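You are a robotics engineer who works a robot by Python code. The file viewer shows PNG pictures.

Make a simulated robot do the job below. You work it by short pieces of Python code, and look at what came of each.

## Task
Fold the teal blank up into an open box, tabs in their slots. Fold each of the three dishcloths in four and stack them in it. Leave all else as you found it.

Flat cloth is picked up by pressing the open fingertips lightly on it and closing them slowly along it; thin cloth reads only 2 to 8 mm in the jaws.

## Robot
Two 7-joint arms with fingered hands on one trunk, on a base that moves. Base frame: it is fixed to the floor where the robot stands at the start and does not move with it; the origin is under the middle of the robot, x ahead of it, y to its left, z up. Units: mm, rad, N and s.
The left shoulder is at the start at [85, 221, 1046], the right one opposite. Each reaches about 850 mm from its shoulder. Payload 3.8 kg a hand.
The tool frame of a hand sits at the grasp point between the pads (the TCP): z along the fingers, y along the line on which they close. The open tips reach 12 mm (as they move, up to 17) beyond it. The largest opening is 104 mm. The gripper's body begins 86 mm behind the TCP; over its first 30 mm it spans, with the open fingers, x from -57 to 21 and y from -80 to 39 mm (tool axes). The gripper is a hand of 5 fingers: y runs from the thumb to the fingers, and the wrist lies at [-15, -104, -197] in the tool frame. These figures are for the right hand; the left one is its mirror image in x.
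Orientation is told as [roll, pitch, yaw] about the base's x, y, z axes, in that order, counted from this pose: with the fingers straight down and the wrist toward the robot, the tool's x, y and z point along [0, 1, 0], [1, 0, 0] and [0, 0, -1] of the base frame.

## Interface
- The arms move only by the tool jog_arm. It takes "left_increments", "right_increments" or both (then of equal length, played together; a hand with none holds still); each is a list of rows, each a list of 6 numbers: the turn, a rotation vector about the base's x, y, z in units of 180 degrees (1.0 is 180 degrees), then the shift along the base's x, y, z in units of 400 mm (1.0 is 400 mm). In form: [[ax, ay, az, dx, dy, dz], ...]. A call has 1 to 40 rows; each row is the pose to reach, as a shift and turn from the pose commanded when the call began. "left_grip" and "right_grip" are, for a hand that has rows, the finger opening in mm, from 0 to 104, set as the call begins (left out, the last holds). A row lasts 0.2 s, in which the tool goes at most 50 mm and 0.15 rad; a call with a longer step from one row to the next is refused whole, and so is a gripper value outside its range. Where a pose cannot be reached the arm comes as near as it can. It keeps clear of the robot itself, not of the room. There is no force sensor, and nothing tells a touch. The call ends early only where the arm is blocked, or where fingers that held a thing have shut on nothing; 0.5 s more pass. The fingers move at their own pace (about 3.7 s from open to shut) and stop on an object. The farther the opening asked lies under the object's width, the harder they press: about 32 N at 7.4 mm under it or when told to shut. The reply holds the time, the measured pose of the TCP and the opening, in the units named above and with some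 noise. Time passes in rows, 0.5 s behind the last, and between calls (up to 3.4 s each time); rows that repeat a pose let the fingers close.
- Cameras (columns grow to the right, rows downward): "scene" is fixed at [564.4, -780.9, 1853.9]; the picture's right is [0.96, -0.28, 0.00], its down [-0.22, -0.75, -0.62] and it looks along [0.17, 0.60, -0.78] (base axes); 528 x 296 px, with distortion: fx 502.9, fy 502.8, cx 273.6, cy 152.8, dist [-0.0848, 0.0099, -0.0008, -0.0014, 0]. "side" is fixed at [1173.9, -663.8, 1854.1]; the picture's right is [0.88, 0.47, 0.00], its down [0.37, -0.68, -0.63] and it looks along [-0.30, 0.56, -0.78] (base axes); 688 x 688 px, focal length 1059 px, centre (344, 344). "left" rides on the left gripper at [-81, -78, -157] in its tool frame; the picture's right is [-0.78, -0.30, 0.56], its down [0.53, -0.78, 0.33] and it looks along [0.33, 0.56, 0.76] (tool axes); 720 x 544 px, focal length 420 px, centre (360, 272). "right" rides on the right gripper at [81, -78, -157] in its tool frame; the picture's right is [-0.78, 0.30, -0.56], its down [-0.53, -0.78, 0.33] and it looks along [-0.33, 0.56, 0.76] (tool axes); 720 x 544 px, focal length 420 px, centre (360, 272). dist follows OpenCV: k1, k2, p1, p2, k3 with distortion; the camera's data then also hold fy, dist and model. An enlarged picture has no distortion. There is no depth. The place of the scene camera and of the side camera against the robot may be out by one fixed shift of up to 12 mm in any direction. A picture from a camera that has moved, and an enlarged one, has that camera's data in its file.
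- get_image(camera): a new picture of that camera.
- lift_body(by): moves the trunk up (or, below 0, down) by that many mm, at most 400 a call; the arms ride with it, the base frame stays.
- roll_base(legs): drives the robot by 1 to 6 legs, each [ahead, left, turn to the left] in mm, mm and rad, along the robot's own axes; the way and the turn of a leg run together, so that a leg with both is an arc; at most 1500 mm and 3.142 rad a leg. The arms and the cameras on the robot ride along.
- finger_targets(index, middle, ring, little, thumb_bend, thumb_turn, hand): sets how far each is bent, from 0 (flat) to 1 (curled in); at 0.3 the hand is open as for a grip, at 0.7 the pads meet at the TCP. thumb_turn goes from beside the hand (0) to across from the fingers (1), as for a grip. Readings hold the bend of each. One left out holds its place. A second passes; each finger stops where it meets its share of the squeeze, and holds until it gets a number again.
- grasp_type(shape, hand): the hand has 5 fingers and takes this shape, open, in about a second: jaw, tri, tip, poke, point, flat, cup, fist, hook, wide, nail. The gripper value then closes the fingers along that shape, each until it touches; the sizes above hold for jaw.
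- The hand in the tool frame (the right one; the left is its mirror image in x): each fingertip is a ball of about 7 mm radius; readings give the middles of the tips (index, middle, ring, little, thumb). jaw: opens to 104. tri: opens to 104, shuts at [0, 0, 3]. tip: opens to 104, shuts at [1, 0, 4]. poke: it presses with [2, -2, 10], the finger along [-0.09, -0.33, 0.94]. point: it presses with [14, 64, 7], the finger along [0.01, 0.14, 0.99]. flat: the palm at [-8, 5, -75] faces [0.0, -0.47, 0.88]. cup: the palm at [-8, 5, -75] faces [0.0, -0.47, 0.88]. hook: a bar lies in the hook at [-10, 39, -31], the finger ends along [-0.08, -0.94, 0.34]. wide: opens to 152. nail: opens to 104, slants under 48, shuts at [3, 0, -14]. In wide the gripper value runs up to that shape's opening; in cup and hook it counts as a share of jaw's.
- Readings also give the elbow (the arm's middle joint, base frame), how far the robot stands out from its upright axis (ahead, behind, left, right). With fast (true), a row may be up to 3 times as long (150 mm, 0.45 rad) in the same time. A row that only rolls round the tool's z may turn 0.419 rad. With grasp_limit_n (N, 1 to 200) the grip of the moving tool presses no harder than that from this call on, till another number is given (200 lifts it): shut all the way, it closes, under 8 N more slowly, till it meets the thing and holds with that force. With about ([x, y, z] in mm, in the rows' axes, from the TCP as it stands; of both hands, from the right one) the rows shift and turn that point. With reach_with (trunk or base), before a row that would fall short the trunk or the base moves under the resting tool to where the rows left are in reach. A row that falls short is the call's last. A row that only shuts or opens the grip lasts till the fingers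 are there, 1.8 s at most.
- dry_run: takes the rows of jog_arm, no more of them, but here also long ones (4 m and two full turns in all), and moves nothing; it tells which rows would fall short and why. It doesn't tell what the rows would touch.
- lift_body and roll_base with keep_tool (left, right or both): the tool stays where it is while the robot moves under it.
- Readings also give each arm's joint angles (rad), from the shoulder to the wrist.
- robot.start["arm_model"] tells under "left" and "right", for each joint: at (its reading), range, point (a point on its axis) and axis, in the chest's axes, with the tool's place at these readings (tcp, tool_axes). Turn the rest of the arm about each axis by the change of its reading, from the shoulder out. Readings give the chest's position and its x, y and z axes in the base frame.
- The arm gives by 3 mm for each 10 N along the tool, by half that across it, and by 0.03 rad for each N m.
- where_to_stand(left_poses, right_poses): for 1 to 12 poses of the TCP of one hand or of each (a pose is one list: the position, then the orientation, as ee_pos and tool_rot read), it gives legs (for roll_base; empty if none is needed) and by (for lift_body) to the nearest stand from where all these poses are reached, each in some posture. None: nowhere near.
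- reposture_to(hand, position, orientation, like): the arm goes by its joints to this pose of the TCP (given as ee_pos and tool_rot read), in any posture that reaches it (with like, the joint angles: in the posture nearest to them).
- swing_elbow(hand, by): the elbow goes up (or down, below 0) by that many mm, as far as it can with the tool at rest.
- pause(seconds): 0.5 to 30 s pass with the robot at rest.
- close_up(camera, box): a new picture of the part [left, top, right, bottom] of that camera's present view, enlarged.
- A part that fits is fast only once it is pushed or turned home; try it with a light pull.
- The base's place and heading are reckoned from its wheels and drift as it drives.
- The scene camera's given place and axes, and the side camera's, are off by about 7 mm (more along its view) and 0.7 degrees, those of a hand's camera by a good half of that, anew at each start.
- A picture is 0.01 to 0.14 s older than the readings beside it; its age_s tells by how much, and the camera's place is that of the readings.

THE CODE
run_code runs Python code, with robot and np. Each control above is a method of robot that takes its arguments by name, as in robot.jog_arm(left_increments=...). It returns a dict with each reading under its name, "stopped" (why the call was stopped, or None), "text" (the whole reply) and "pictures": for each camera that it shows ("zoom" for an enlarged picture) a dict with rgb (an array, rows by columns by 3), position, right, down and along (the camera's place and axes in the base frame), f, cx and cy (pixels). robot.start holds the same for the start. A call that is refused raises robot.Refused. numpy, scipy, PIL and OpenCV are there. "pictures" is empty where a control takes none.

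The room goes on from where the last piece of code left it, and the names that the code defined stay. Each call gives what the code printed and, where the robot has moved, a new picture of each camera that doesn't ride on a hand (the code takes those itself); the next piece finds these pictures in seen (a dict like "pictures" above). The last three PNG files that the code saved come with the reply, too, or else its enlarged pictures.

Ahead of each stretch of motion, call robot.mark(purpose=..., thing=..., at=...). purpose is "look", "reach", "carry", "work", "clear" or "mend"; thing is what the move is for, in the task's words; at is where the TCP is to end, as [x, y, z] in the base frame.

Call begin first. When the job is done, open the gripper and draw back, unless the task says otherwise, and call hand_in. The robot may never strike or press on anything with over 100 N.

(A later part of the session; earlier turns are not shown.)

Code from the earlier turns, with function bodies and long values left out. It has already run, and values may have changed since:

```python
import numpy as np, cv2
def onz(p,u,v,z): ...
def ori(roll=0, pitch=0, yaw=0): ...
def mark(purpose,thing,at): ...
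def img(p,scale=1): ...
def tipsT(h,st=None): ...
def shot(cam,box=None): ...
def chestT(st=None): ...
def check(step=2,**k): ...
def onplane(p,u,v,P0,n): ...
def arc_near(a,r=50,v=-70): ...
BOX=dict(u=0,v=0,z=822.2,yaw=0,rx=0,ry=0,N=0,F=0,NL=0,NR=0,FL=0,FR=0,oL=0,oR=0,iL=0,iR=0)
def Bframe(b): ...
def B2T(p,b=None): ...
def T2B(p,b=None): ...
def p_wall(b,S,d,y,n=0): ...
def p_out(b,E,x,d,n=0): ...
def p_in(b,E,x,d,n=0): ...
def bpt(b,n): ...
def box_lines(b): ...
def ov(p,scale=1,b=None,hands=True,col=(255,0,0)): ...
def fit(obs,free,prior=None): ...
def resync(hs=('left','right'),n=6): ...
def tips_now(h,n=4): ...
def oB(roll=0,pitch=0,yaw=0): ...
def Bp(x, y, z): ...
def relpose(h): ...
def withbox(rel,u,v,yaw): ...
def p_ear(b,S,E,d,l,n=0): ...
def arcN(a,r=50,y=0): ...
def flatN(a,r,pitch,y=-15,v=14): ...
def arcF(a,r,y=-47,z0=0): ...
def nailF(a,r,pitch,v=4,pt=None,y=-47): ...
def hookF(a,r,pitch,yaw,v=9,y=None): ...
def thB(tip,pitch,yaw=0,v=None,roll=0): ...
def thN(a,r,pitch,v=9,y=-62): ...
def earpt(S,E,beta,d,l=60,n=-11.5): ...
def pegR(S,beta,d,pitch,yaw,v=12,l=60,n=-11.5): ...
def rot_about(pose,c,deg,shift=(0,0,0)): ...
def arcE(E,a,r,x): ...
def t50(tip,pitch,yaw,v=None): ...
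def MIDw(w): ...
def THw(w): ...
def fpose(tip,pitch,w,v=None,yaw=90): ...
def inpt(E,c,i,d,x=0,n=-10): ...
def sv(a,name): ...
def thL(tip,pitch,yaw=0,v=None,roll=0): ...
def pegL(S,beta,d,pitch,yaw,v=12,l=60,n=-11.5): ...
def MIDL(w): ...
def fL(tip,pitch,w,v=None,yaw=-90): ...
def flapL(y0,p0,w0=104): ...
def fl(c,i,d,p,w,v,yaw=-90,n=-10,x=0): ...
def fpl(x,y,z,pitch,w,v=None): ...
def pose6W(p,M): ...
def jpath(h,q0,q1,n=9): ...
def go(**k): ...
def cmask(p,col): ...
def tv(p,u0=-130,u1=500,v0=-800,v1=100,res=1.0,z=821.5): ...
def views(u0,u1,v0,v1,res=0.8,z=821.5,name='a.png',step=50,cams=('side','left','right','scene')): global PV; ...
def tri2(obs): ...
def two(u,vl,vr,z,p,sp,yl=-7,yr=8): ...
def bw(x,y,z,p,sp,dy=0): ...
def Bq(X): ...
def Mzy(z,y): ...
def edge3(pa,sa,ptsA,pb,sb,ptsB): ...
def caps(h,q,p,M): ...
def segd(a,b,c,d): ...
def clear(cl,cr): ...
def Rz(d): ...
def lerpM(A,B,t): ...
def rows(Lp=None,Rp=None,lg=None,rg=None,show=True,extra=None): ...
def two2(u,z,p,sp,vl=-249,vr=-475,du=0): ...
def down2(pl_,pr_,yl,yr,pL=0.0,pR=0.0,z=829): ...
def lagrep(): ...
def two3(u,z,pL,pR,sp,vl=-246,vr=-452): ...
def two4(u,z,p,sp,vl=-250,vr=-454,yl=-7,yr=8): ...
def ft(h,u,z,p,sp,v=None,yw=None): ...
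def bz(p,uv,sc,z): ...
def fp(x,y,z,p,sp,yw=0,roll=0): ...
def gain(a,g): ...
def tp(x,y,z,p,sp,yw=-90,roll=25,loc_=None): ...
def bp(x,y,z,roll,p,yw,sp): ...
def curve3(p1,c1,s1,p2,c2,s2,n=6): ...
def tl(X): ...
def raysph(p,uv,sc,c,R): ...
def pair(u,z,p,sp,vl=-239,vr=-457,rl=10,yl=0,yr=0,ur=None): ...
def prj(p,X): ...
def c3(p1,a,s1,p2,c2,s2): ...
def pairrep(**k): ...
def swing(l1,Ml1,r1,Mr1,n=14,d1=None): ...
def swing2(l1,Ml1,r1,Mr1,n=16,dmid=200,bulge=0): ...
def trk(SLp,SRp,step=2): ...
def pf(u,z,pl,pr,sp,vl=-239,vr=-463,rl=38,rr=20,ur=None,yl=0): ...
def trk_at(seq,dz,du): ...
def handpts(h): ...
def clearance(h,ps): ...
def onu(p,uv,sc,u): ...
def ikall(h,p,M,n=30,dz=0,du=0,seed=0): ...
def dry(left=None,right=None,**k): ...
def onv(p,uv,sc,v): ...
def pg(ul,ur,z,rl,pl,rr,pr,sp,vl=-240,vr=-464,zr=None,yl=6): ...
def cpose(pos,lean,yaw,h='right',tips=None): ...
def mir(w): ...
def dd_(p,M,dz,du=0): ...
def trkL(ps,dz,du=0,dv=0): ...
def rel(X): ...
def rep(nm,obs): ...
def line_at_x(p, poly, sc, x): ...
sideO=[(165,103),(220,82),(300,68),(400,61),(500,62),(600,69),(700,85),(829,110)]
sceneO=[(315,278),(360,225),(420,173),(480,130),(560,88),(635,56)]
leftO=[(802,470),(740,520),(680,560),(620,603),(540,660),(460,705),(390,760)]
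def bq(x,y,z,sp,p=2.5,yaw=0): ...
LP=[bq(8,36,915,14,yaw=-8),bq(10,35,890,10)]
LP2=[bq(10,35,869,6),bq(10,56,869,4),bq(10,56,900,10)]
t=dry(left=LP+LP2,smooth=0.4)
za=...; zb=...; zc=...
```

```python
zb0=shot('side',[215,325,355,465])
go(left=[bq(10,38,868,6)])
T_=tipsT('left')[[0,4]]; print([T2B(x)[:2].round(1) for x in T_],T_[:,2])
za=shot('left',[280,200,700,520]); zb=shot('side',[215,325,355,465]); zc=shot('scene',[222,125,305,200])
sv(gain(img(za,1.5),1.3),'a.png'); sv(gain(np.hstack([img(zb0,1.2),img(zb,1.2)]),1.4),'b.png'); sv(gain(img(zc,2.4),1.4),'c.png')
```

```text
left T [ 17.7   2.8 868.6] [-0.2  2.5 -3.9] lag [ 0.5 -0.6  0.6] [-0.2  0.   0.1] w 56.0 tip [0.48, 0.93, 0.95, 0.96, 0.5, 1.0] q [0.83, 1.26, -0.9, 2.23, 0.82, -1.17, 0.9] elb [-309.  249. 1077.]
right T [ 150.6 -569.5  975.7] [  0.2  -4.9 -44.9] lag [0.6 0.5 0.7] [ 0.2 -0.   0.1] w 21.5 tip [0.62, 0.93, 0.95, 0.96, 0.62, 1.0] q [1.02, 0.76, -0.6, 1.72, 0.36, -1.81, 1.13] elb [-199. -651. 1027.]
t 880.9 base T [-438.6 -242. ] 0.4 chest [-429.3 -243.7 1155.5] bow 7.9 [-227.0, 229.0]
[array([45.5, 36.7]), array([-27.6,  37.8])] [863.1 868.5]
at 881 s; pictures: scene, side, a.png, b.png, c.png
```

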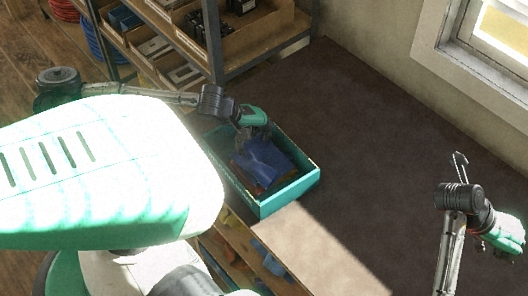

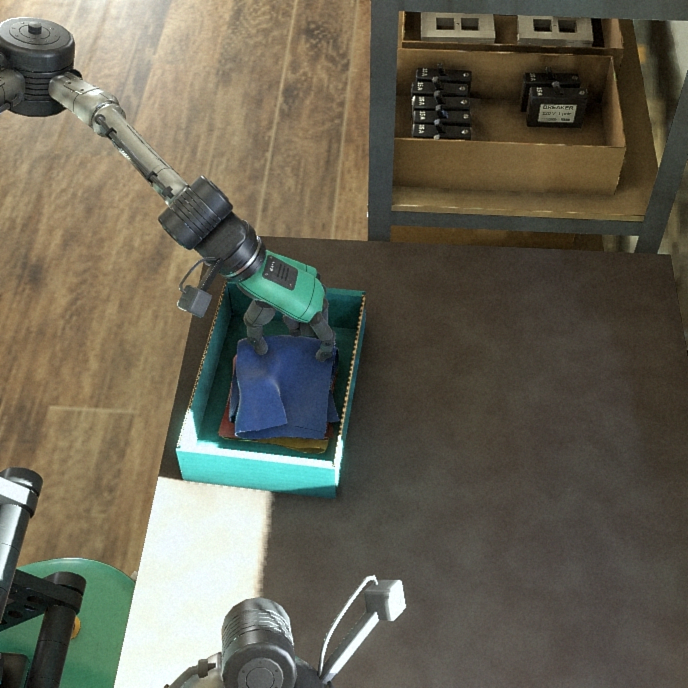

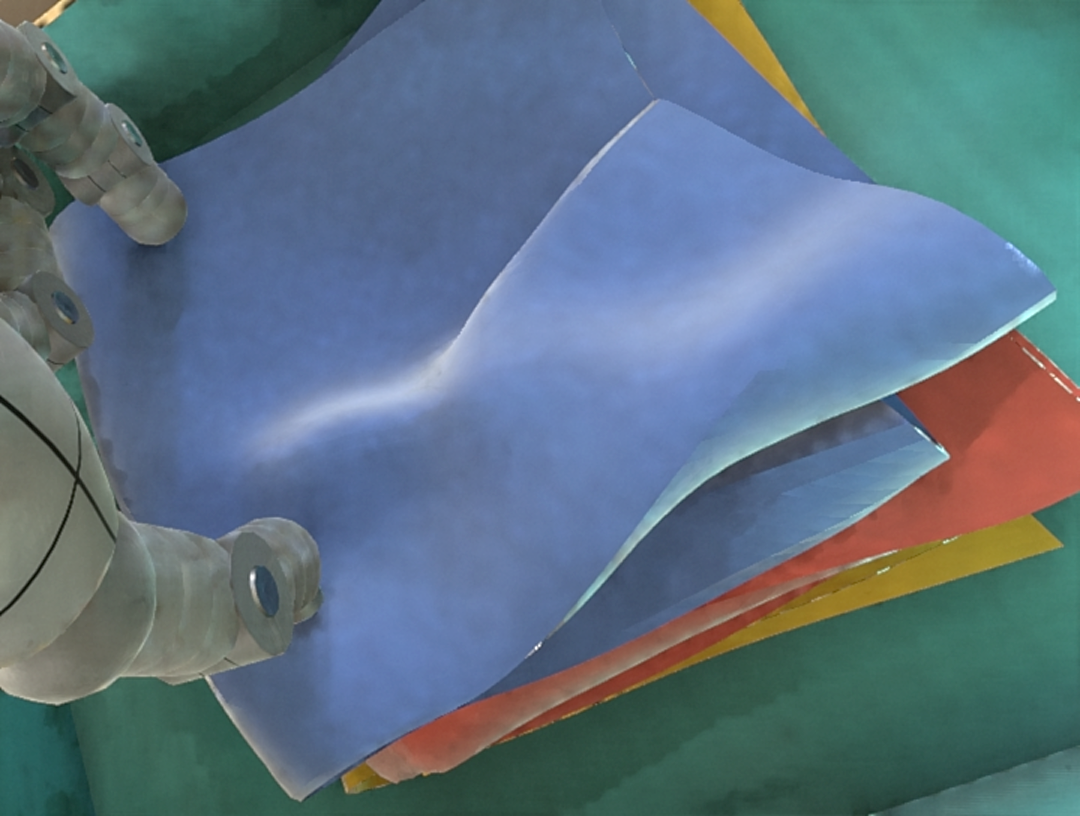

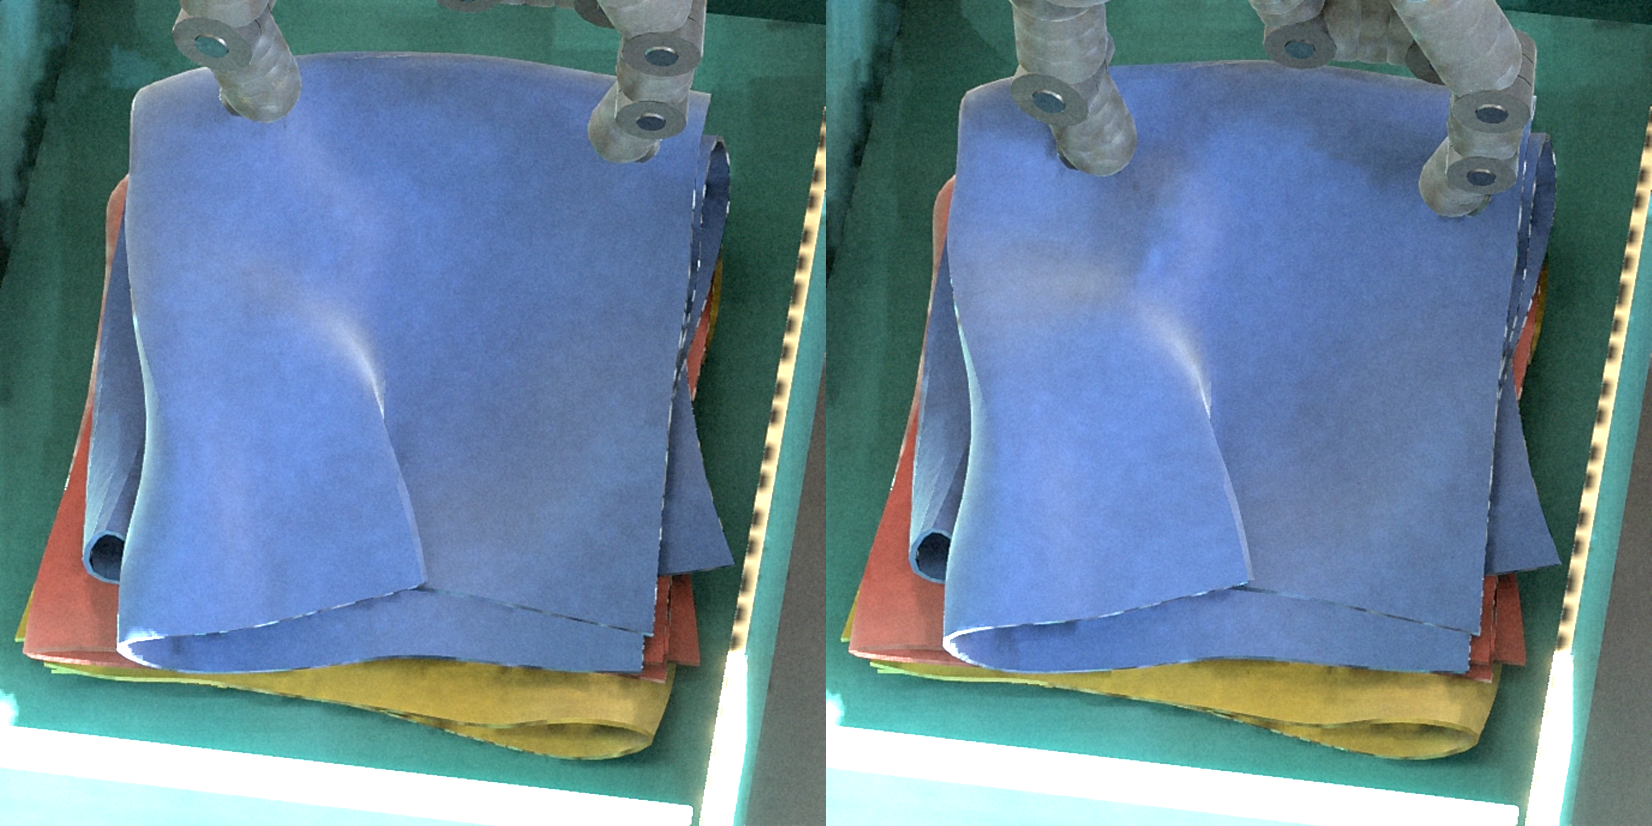

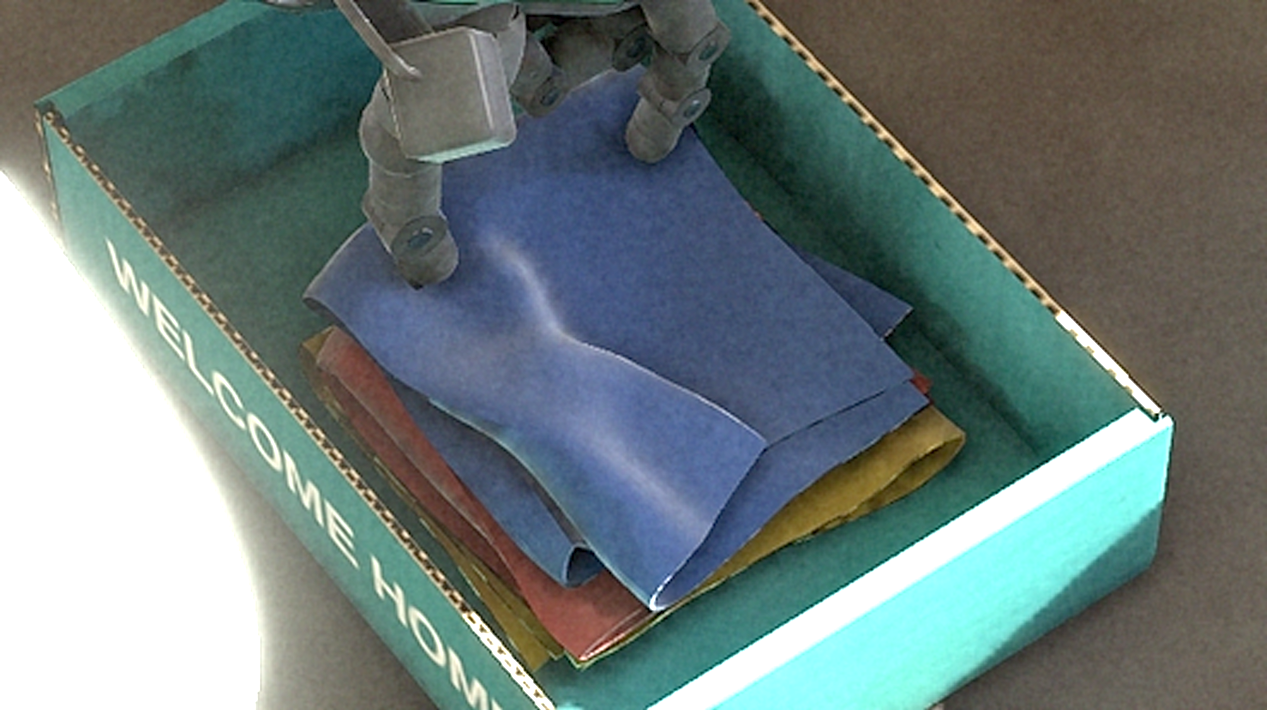

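```python
go(left=[bq(11,38.5,865,3,p=5),bq(11,49.5,865,3,p=5)],smooth=0.3)
T_=tipsT('left')[[0,4]]; print([T2B(x)[:2].round(1) for x in T_],T_[:,2])
za=shot('left',[280,200,700,520]); zb=shot('side',[215,325,355,465]); zc=shot('scene',[222,125,305,200])
sv(gain(img(za,1.5),1.3),'a.png'); sv(gain(np.hstack([img(zb0,1.2),img(zb,1.2)]),1.4),'b.png'); sv(gain(img(zc,2.4),1.4),'c.png')
```

```text
left T [ 19.5  14.  865.6] [ 0.   4.8 -3.9] lag [ 0.5 -0.8  0.6] [-0.  -0.2  0.1] w 56.0 tip [0.48, 0.93, 0.95, 0.96, 0.5, 1.0] q [0.84, 1.26, -0.9, 2.19, 0.88, -1.18, 0.85] elb [-309.  249. 1079.]
right T [ 150.7 -569.6  975.6] [  0.2  -4.9 -44.9] lag [0.7 0.4 0.6] [ 0.2 -0.   0.1] w 21.5 tip [0.62, 0.93, 0.95, 0.96, 0.62, 1.0] q [1.02, 0.76, -0.6, 1.72, 0.36, -1.81, 1.13] elb [-199. -651. 1027.]
t 882.4 base T [-438.6 -242. ] 0.4 chest [-429.2 -243.7 1155.5] bow 7.9 [-227.0, 229.0]
[array([46.3, 48.1]), array([-26.5,  49.1])] [858.7 867. ]
at 882 s; pictures: scene, side, a.png, b.png, c.png
```

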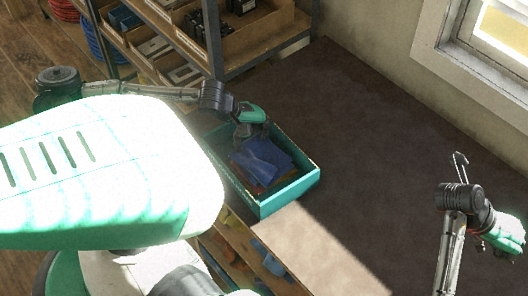

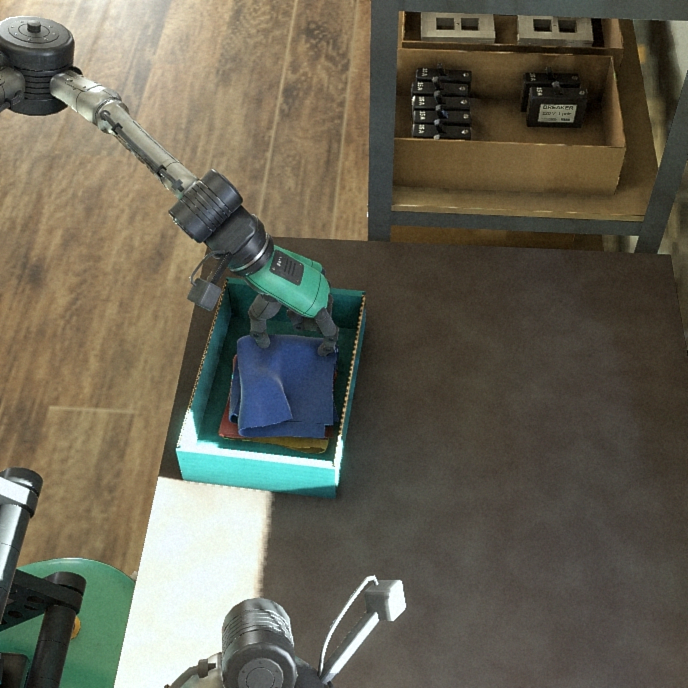

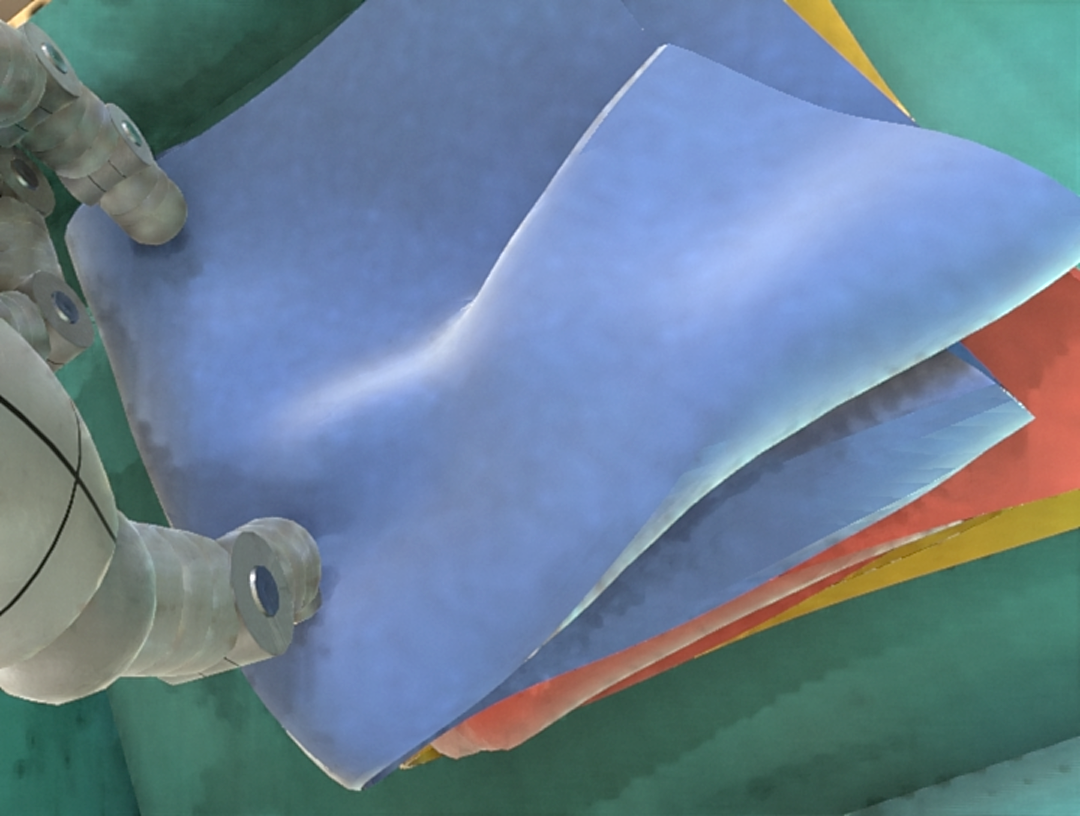

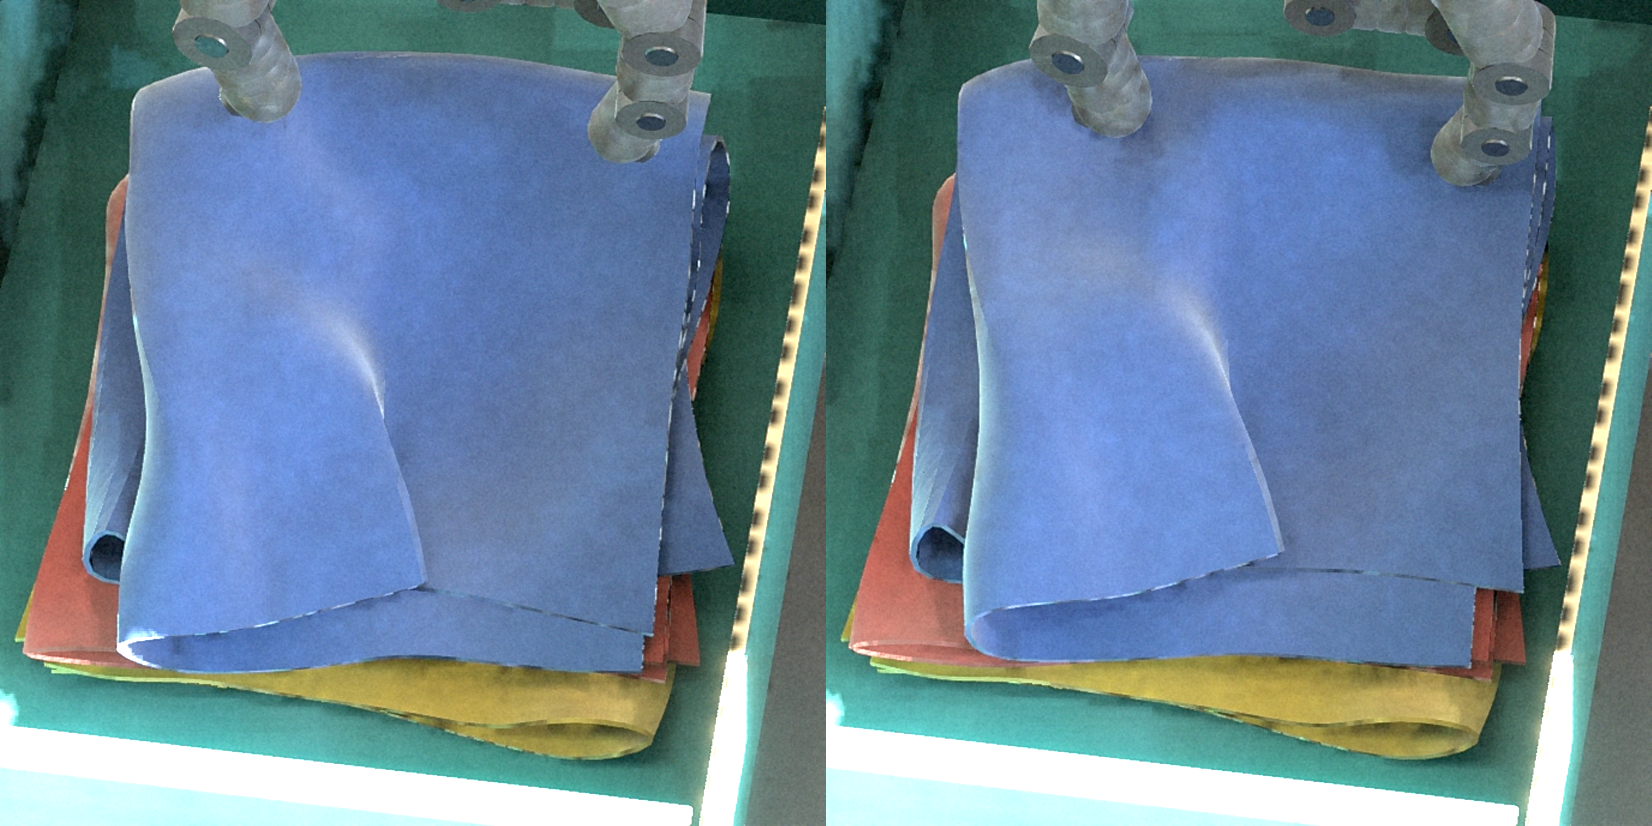

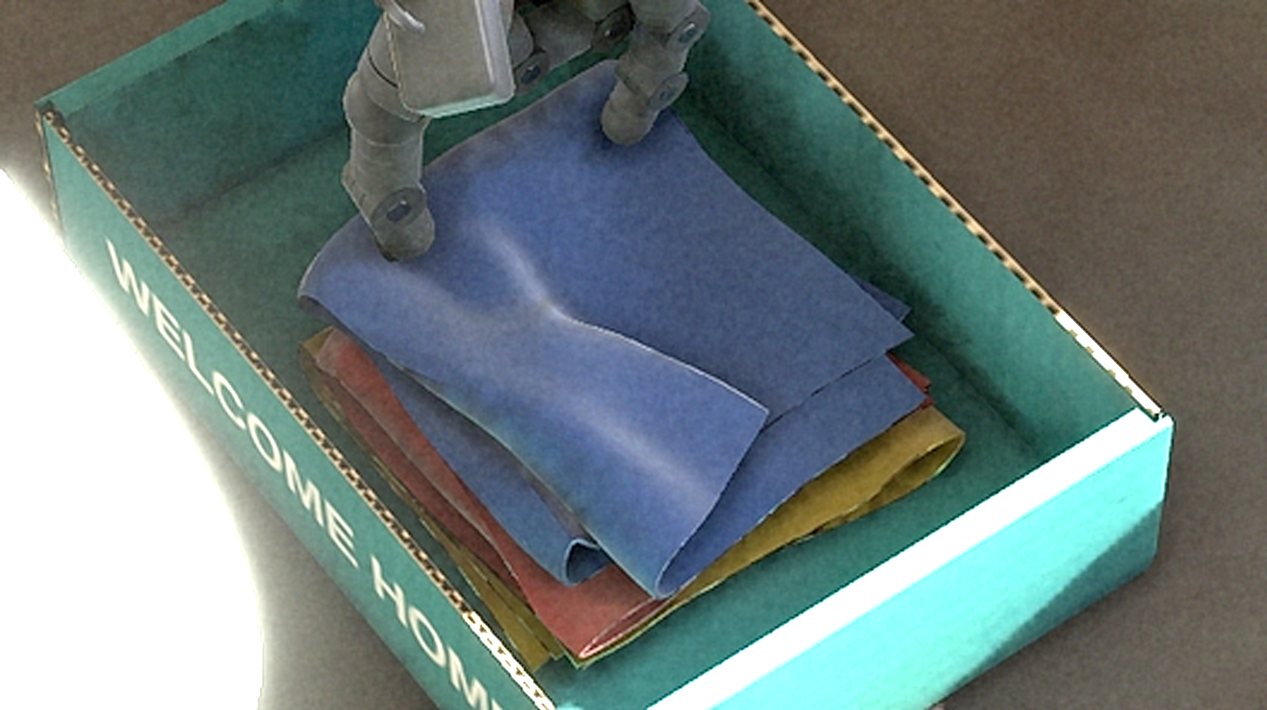

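```python
zf=shot('side',[305,325,350,385]); zg=shot('side',[300,400,350,455]); zh=shot('left',[380,380,620,544])
sv(gain(np.hstack([img(zf,1.1),img(zg,1.1)]),1.6),'b.png'); sv(gain(img(zh,1.4),1.4),'a.png')
rep('top corner',[(zb,(1523-826,592),1.2),(zc,(914,335),2.4)])
rep('2nd corner',[(zb,(1470-826,667),1.2),(zc,(926,396),2.4)])
rep('lower corner',[(zb,(1560-826,565),1.2),(zc,(910,307),2.4)])
```

```text
top corner [ 71. -45.] 843.2 [0.2, 0.2]
2nd corner [ 63. -61.] 839.5 [0.6, 0.6]
lower corner [ 77. -36.] 840.7 [0.4, 0.4]
at 882 s; pictures: b.png, a.png
```

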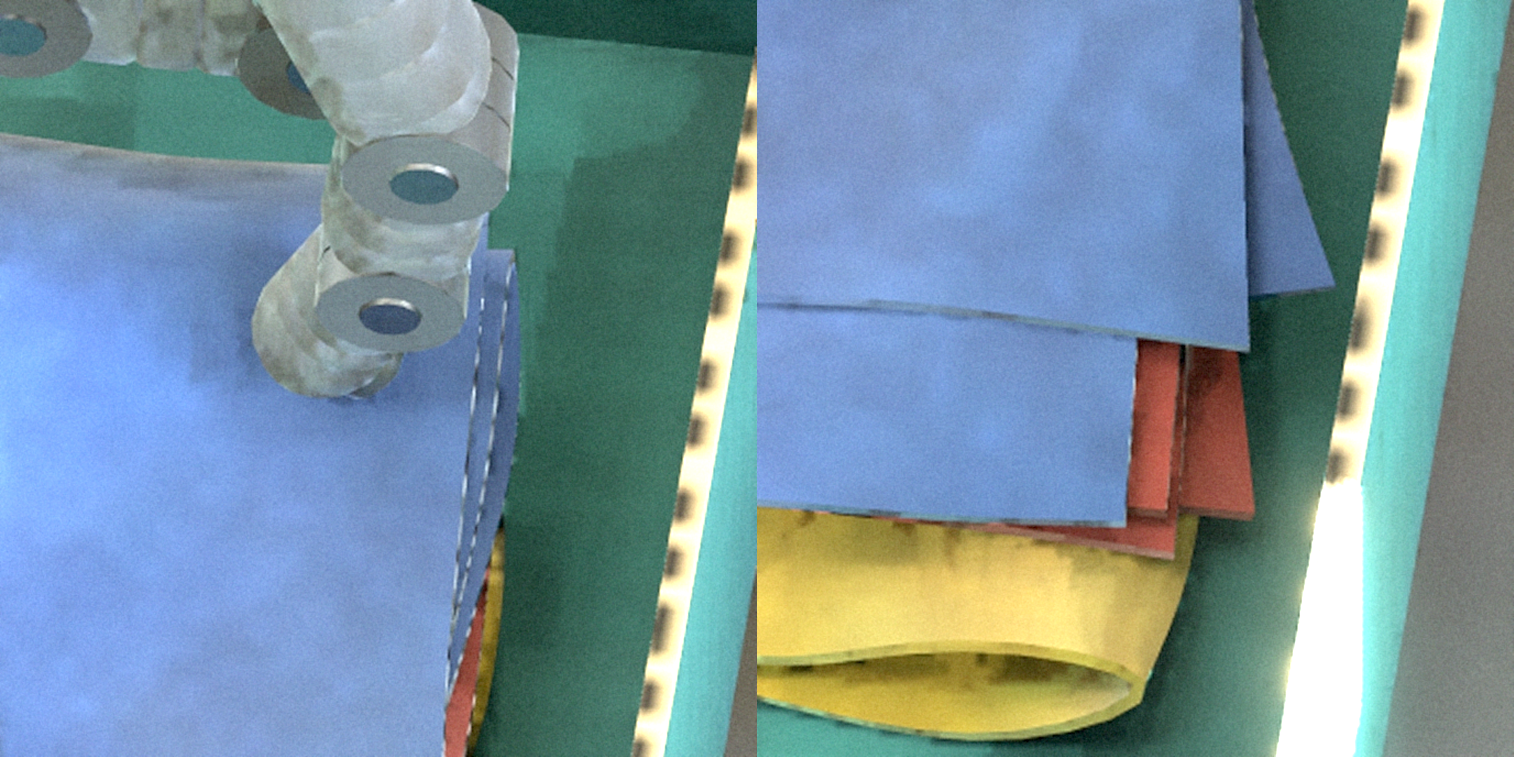

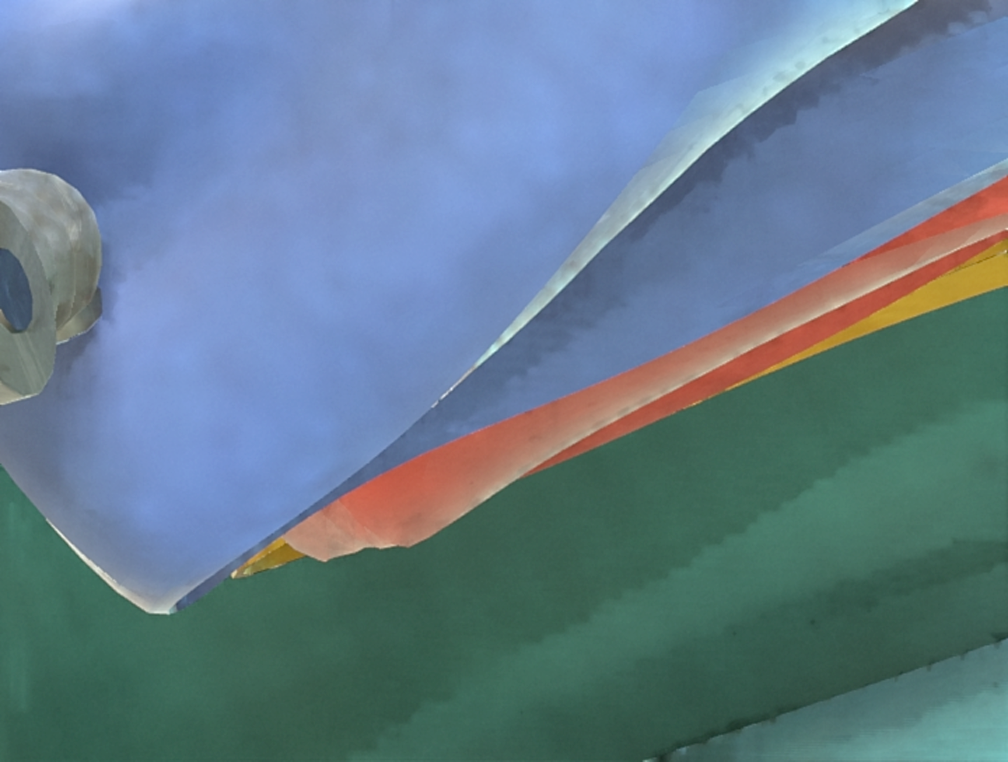

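```python
go(left=[bq(10,50,862.5,2.5,p=3.5),bq(9.5,58.5,862,3,p=3.5)],smooth=0.3)
T_=tipsT('left')[[0,4]]; print([T2B(x)[:2].round(1) for x in T_],T_[:,2])
zb1=zb
za=shot('left',[280,200,700,520]); zb=shot('side',[215,325,355,465]); zc=shot('scene',[222,125,305,200])
sv(gain(np.hstack([img(zb1,1.2),img(zb,1.2)]),1.4),'b.png'); sv(gain(img(zc,2.4),1.4),'c.png')
```

```text
left T [ 18.9  23.1 862.3] [ 0.1  3.4 -3.9] lag [ 0.8 -0.8  0.3] [ 0.1 -0.1  0.1] w 56.0 tip [0.48, 0.93, 0.95, 0.96, 0.5, 1.0] q [0.82, 1.31, -0.9, 2.2, 0.86, -1.12, 0.85] elb [-317.  254. 1085.]
right T [ 150.6 -569.4  975.7] [  0.2  -4.9 -44.9] lag [0.6 0.6 0.7] [ 0.2 -0.   0.1] w 21.5 tip [0.62, 0.93, 0.95, 0.96, 0.62, 1.0] q [1.02, 0.76, -0.6, 1.72, 0.36, -1.81, 1.13] elb [-199. -651. 1027.]
t 883.6 base T [-438.6 -242. ] 0.4 chest [-429.3 -243.7 1155.5] bow 7.9 [-227.0, 229.0]
[array([45.3, 57.1]), array([-27.8,  58.1])] [856.2 862.8]
at 884 s; pictures: scene, side, b.png, c.png
```

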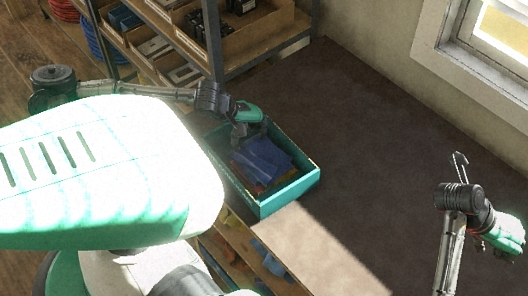

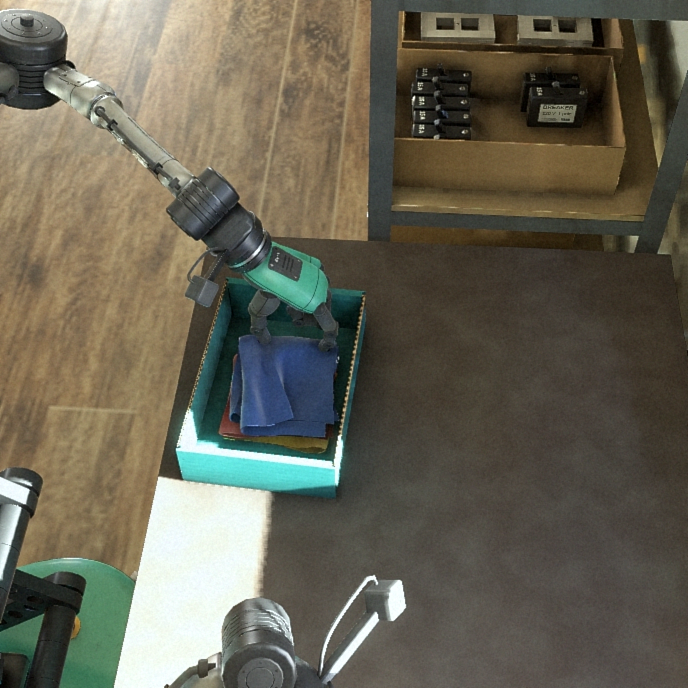

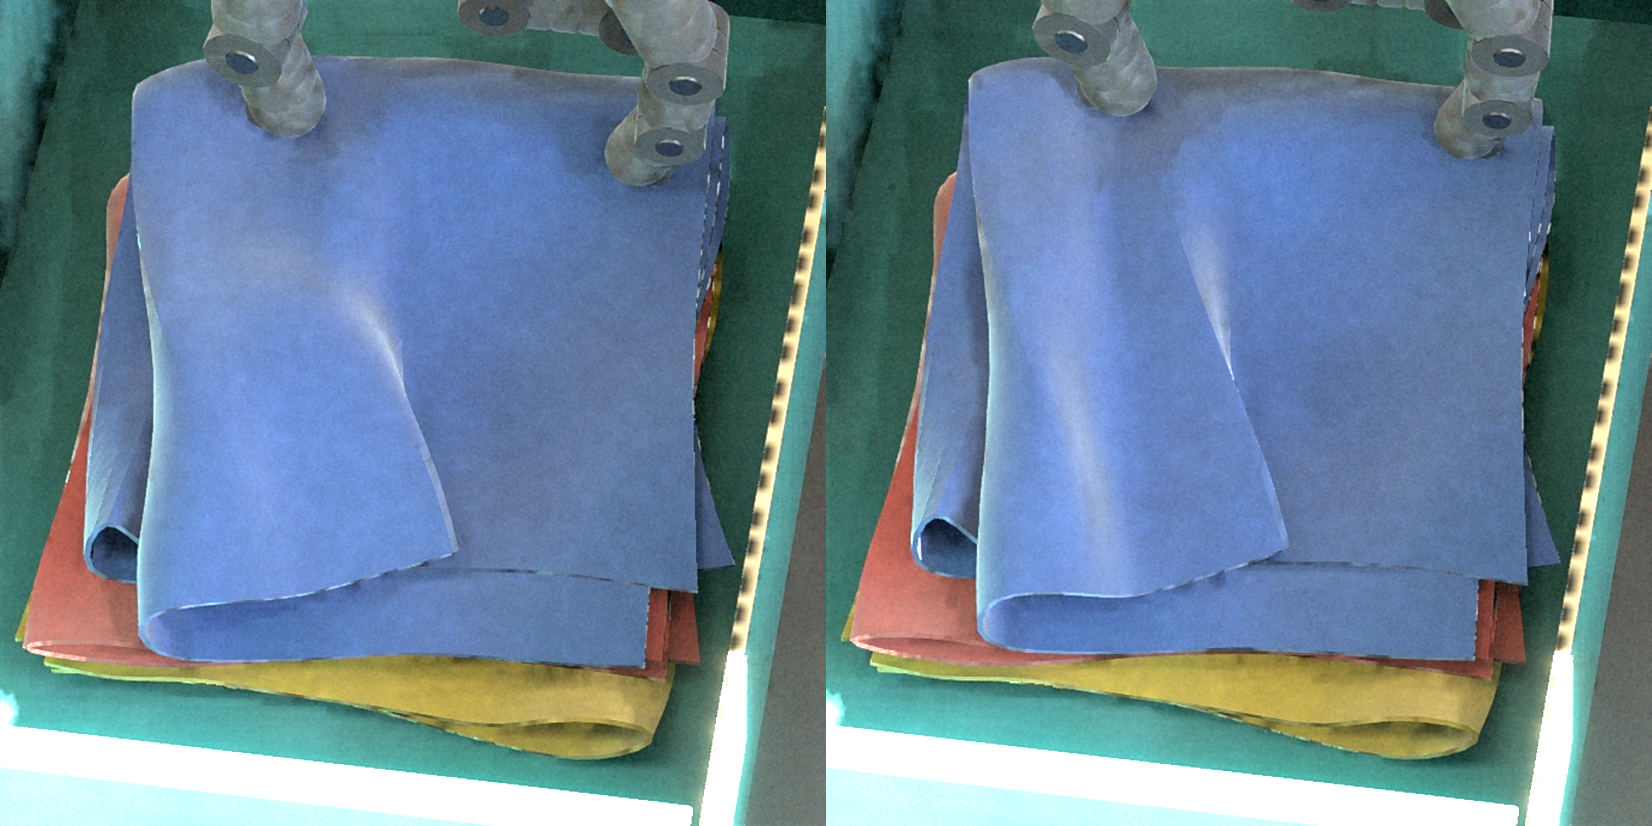

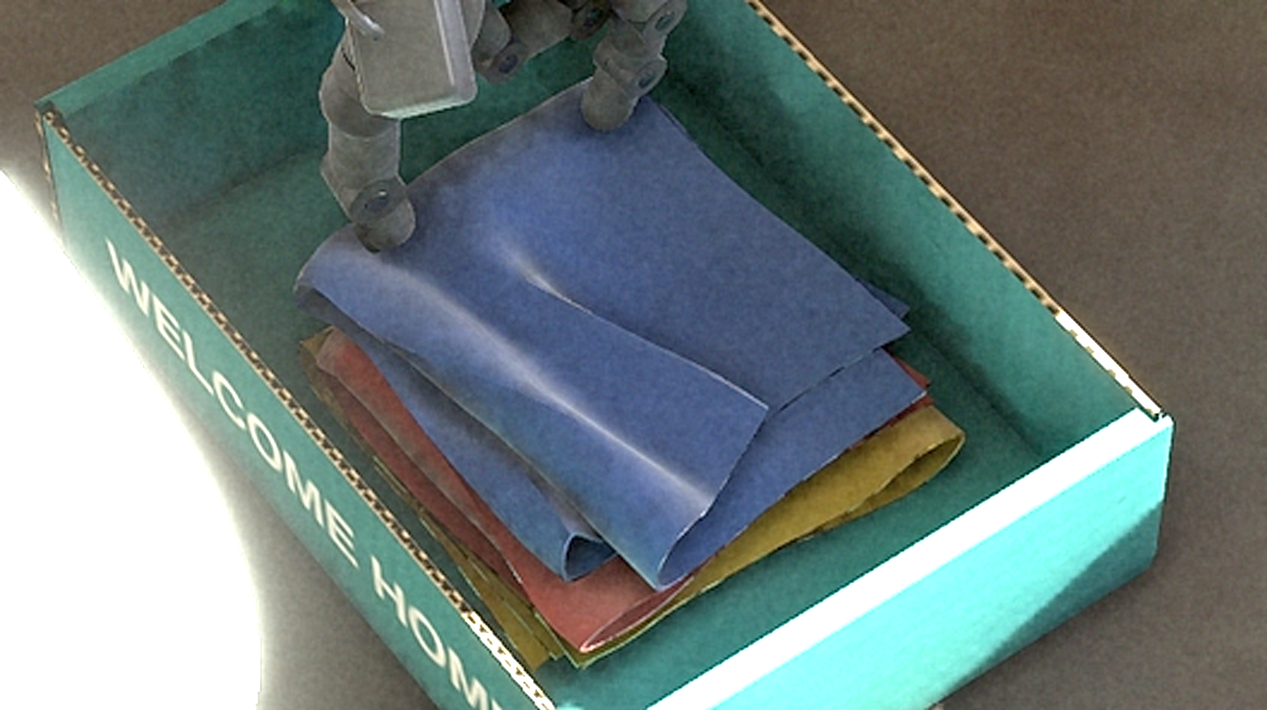

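```python
LP=[bq(9.5,57.5,885,8,p=3.5),bq(8,57,950,22,p=2),([-70,10,1030],ori(0,-18,-6),28)]
RP=[([60,-565,1000],ori(0,-12,-25),10),([-30,-545,1030],ori(0,-20,-8),16)]
check(step=3,left=LP,right=RP,smooth=0.4); t=dry(left=LP,right=RP,smooth=0.4); print(t[:2])
if 'every' in t[1]:
    mark('clear','blue dishcloth',LP[-1][0])
    go(left=LP,right=RP,smooth=0.4,rg=58)
    za=shot('left'); zb=shot('side',[215,325,355,465]); zc=shot('scene',[222,125,305,200])
    sv(gain(img(za,1.4),1.2),'a.png'); sv(gain(img(zb,1.4),1.4),'b.png'); sv(gain(img(zc,2.4),1.4),'c.png')
```

```text
left
  0 [ 18.  24. 867.] [0.83, 1.31, -0.89, 2.19, 0.88, -1.12, 0.84] err 0.0 elb [-321.  261. 1087.] d 337
  3 [ 18.  23. 882.] [0.85, 1.32, -0.87, 2.21, 0.92, -1.15, 0.83] err 0.0 elb [-320.  262. 1091.] d 334
  6 [ 17.  23. 919.] [0.91, 1.34, -0.82, 2.24, 0.99, -1.21, 0.81] err 0.0 elb [-321.  264. 1101.] d 325
  9 [  7.  21. 959.] [0.95, 1.41, -0.77, 2.32, 1.06, -1.23, 0.83] err 0.0 elb [-334.  269. 1120.] d 304
  12 [-31.  16. 994.] [1.0, 1.66, -0.78, 2.51, 1.07, -1.04, 0.94] err 9.1 elb [-388.  277. 1171.] d 239
  15 [ -70.   10. 1030.] [1.54, 1.75, -1.17, 2.51, 1.25, -0.99, 0.78] err 57.9 elb [-419.  276. 1166.] d 180
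right
  0 [ 141. -569.  978.] [0.99, 0.81, -0.6, 1.8, 0.4, -1.8, 1.14] err 0.0 elb [-214. -658. 1028.] d 433
  3 [ 113. -568.  985.] [0.92, 0.95, -0.58, 1.97, 0.49, -1.74, 1.14] err 0.0 elb [-243. -686. 1039.] d 393
  6 [  85. -566.  993.] [0.82, 1.09, -0.51, 2.13, 0.57, -1.66, 1.14] err 0.0 elb [-276. -710. 1052.] d 354
  9 [  56. -564. 1001.] [0.69, 1.27, -0.41, 2.27, 0.67, -1.53, 1.16] err 0.0 elb [-315. -734. 1082.] d 316
  12 [  13. -555. 1016.] [0.66, 1.73, -0.46, 2.47, 0.82, -1.16, 1.34] err 0.0 elb [-383. -749. 1194.] d 261
  15 [ -30. -545. 1030.] [0.58, 2.2, -0.43, 2.51, 0.95, -0.66, 1.42] err 32.2 elb [-433. -703. 1307.] d 212
(16, 'left hand would fall short: row 13, 14, 15, 16 (row 13: joint 4 at its end (1 is at the shoulder); short by 12.0 mm and 0.035 rad; the last pose is in reach with the trunk moved by -200.0 mm; with reach_with the robot looks for a place from which the rows are in reach)')
at 884 s; pictures: scene, side
```

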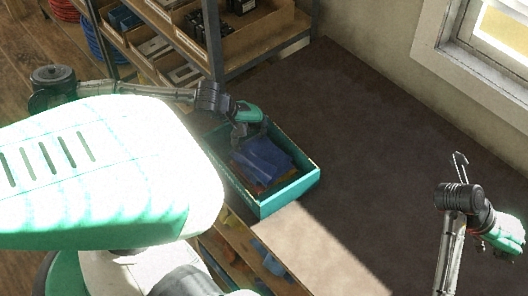

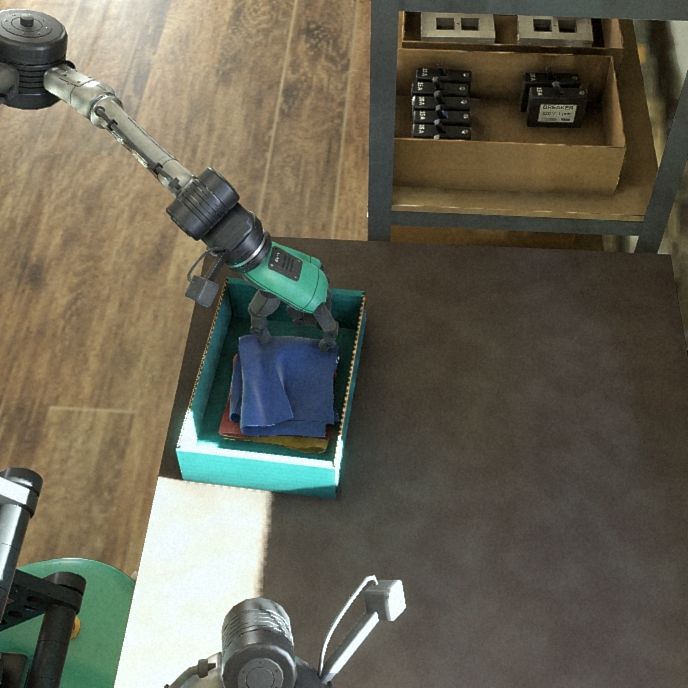

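```python
LP=[bq(9.5,57.5,885,8,p=3.5),bq(8,57,950,22,p=3),([10,25,1060],ori(0,4,-4),28)]
RP=[([105,-568,1020],ori(0,-5,-38),8)]
check(step=3,left=LP,right=RP,smooth=0.4); t=dry(left=LP,right=RP,smooth=0.4); print(t[:2])
if 'every' in t[1]:
    mark('clear','blue dishcloth',LP[-1][0])
    go(left=LP,right=RP,smooth=0.4,rg=58)
    za=shot('left'); zb=shot('side',[215,325,355,465]); zc=shot('scene',[222,125,305,200])
    sv(gain(img(za,1.4),1.2),'a.png'); sv(gain(img(zb,1.4),1.4),'b.png'); sv(gain(img(zc,2.4),1.4),'c.png')
```

```text
left
  0 [ 18.  24. 870.] [0.83, 1.31, -0.88, 2.2, 0.89, -1.13, 0.84] err 0.0 elb [-321.  261. 1088.] d 336
  3 [ 17.  23. 908.] [0.89, 1.33, -0.84, 2.23, 0.98, -1.2, 0.81] err 0.0 elb [-320.  263. 1098.] d 329
  6 [ 15.  23. 978.] [1.02, 1.33, -0.74, 2.24, 1.14, -1.36, 0.77] err 0.0 elb [-313.  263. 1110.] d 325
  9 [  10.   25. 1060.] [1.21, 1.24, -0.66, 2.18, 1.29, -1.6, 0.72] err 0.0 elb [-288.  255. 1118.] d 341
right
  0 [ 146. -570.  980.] [1.02, 0.79, -0.61, 1.76, 0.39, -1.81, 1.14] err 0.0 elb [-207. -653. 1030.] d 441
  3 [ 132. -569.  993.] [1.05, 0.88, -0.65, 1.83, 0.49, -1.81, 1.17] err 0.0 elb [-216. -670. 1047.] d 426
  6 [ 118. -569. 1006.] [1.11, 0.96, -0.71, 1.89, 0.59, -1.8, 1.19] err 0.0 elb [-225. -685. 1065.] d 412
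  9 [ 105. -568. 1020.] [1.16, 1.04, -0.76, 1.95, 0.68, -1.79, 1.21] err 0.0 elb [-236. -698. 1082.] d 398
(10, 'every row is in reach')
left T [   9.4   23.8 1060.3] [-0.1  4.1 -4. ] lag [-0.6 -1.2  0.3] [-0.1  0.1  0. ] w 56.0 tip [0.48, 0.93, 0.95, 0.96, 0.5, 1.0] q [1.22, 1.24, -0.66, 2.19, 1.29, -1.6, 0.73] elb [-284.  249. 1118.]
right T [ 105.9 -568.1 1020.4] [  0.   -4.8 -37.9] lag [ 0.9 -0.1  0.4] [0.1 0.1 0.1] w 56.5 tip [0.47, 0.93, 0.95, 0.96, 0.5, 1.0] q [0.98, 0.87, -0.49, 1.93, 0.5, -1.88, 1.04] elb [-219. -677. 1038.]
t 886.1 base T [-438.7 -242.1] 0.4 chest [-429.7 -243.8 1155.9] bow 7.9 [-227.0, 229.0]
at 886 s; pictures: scene, side, a.png, b.png, c.png
```

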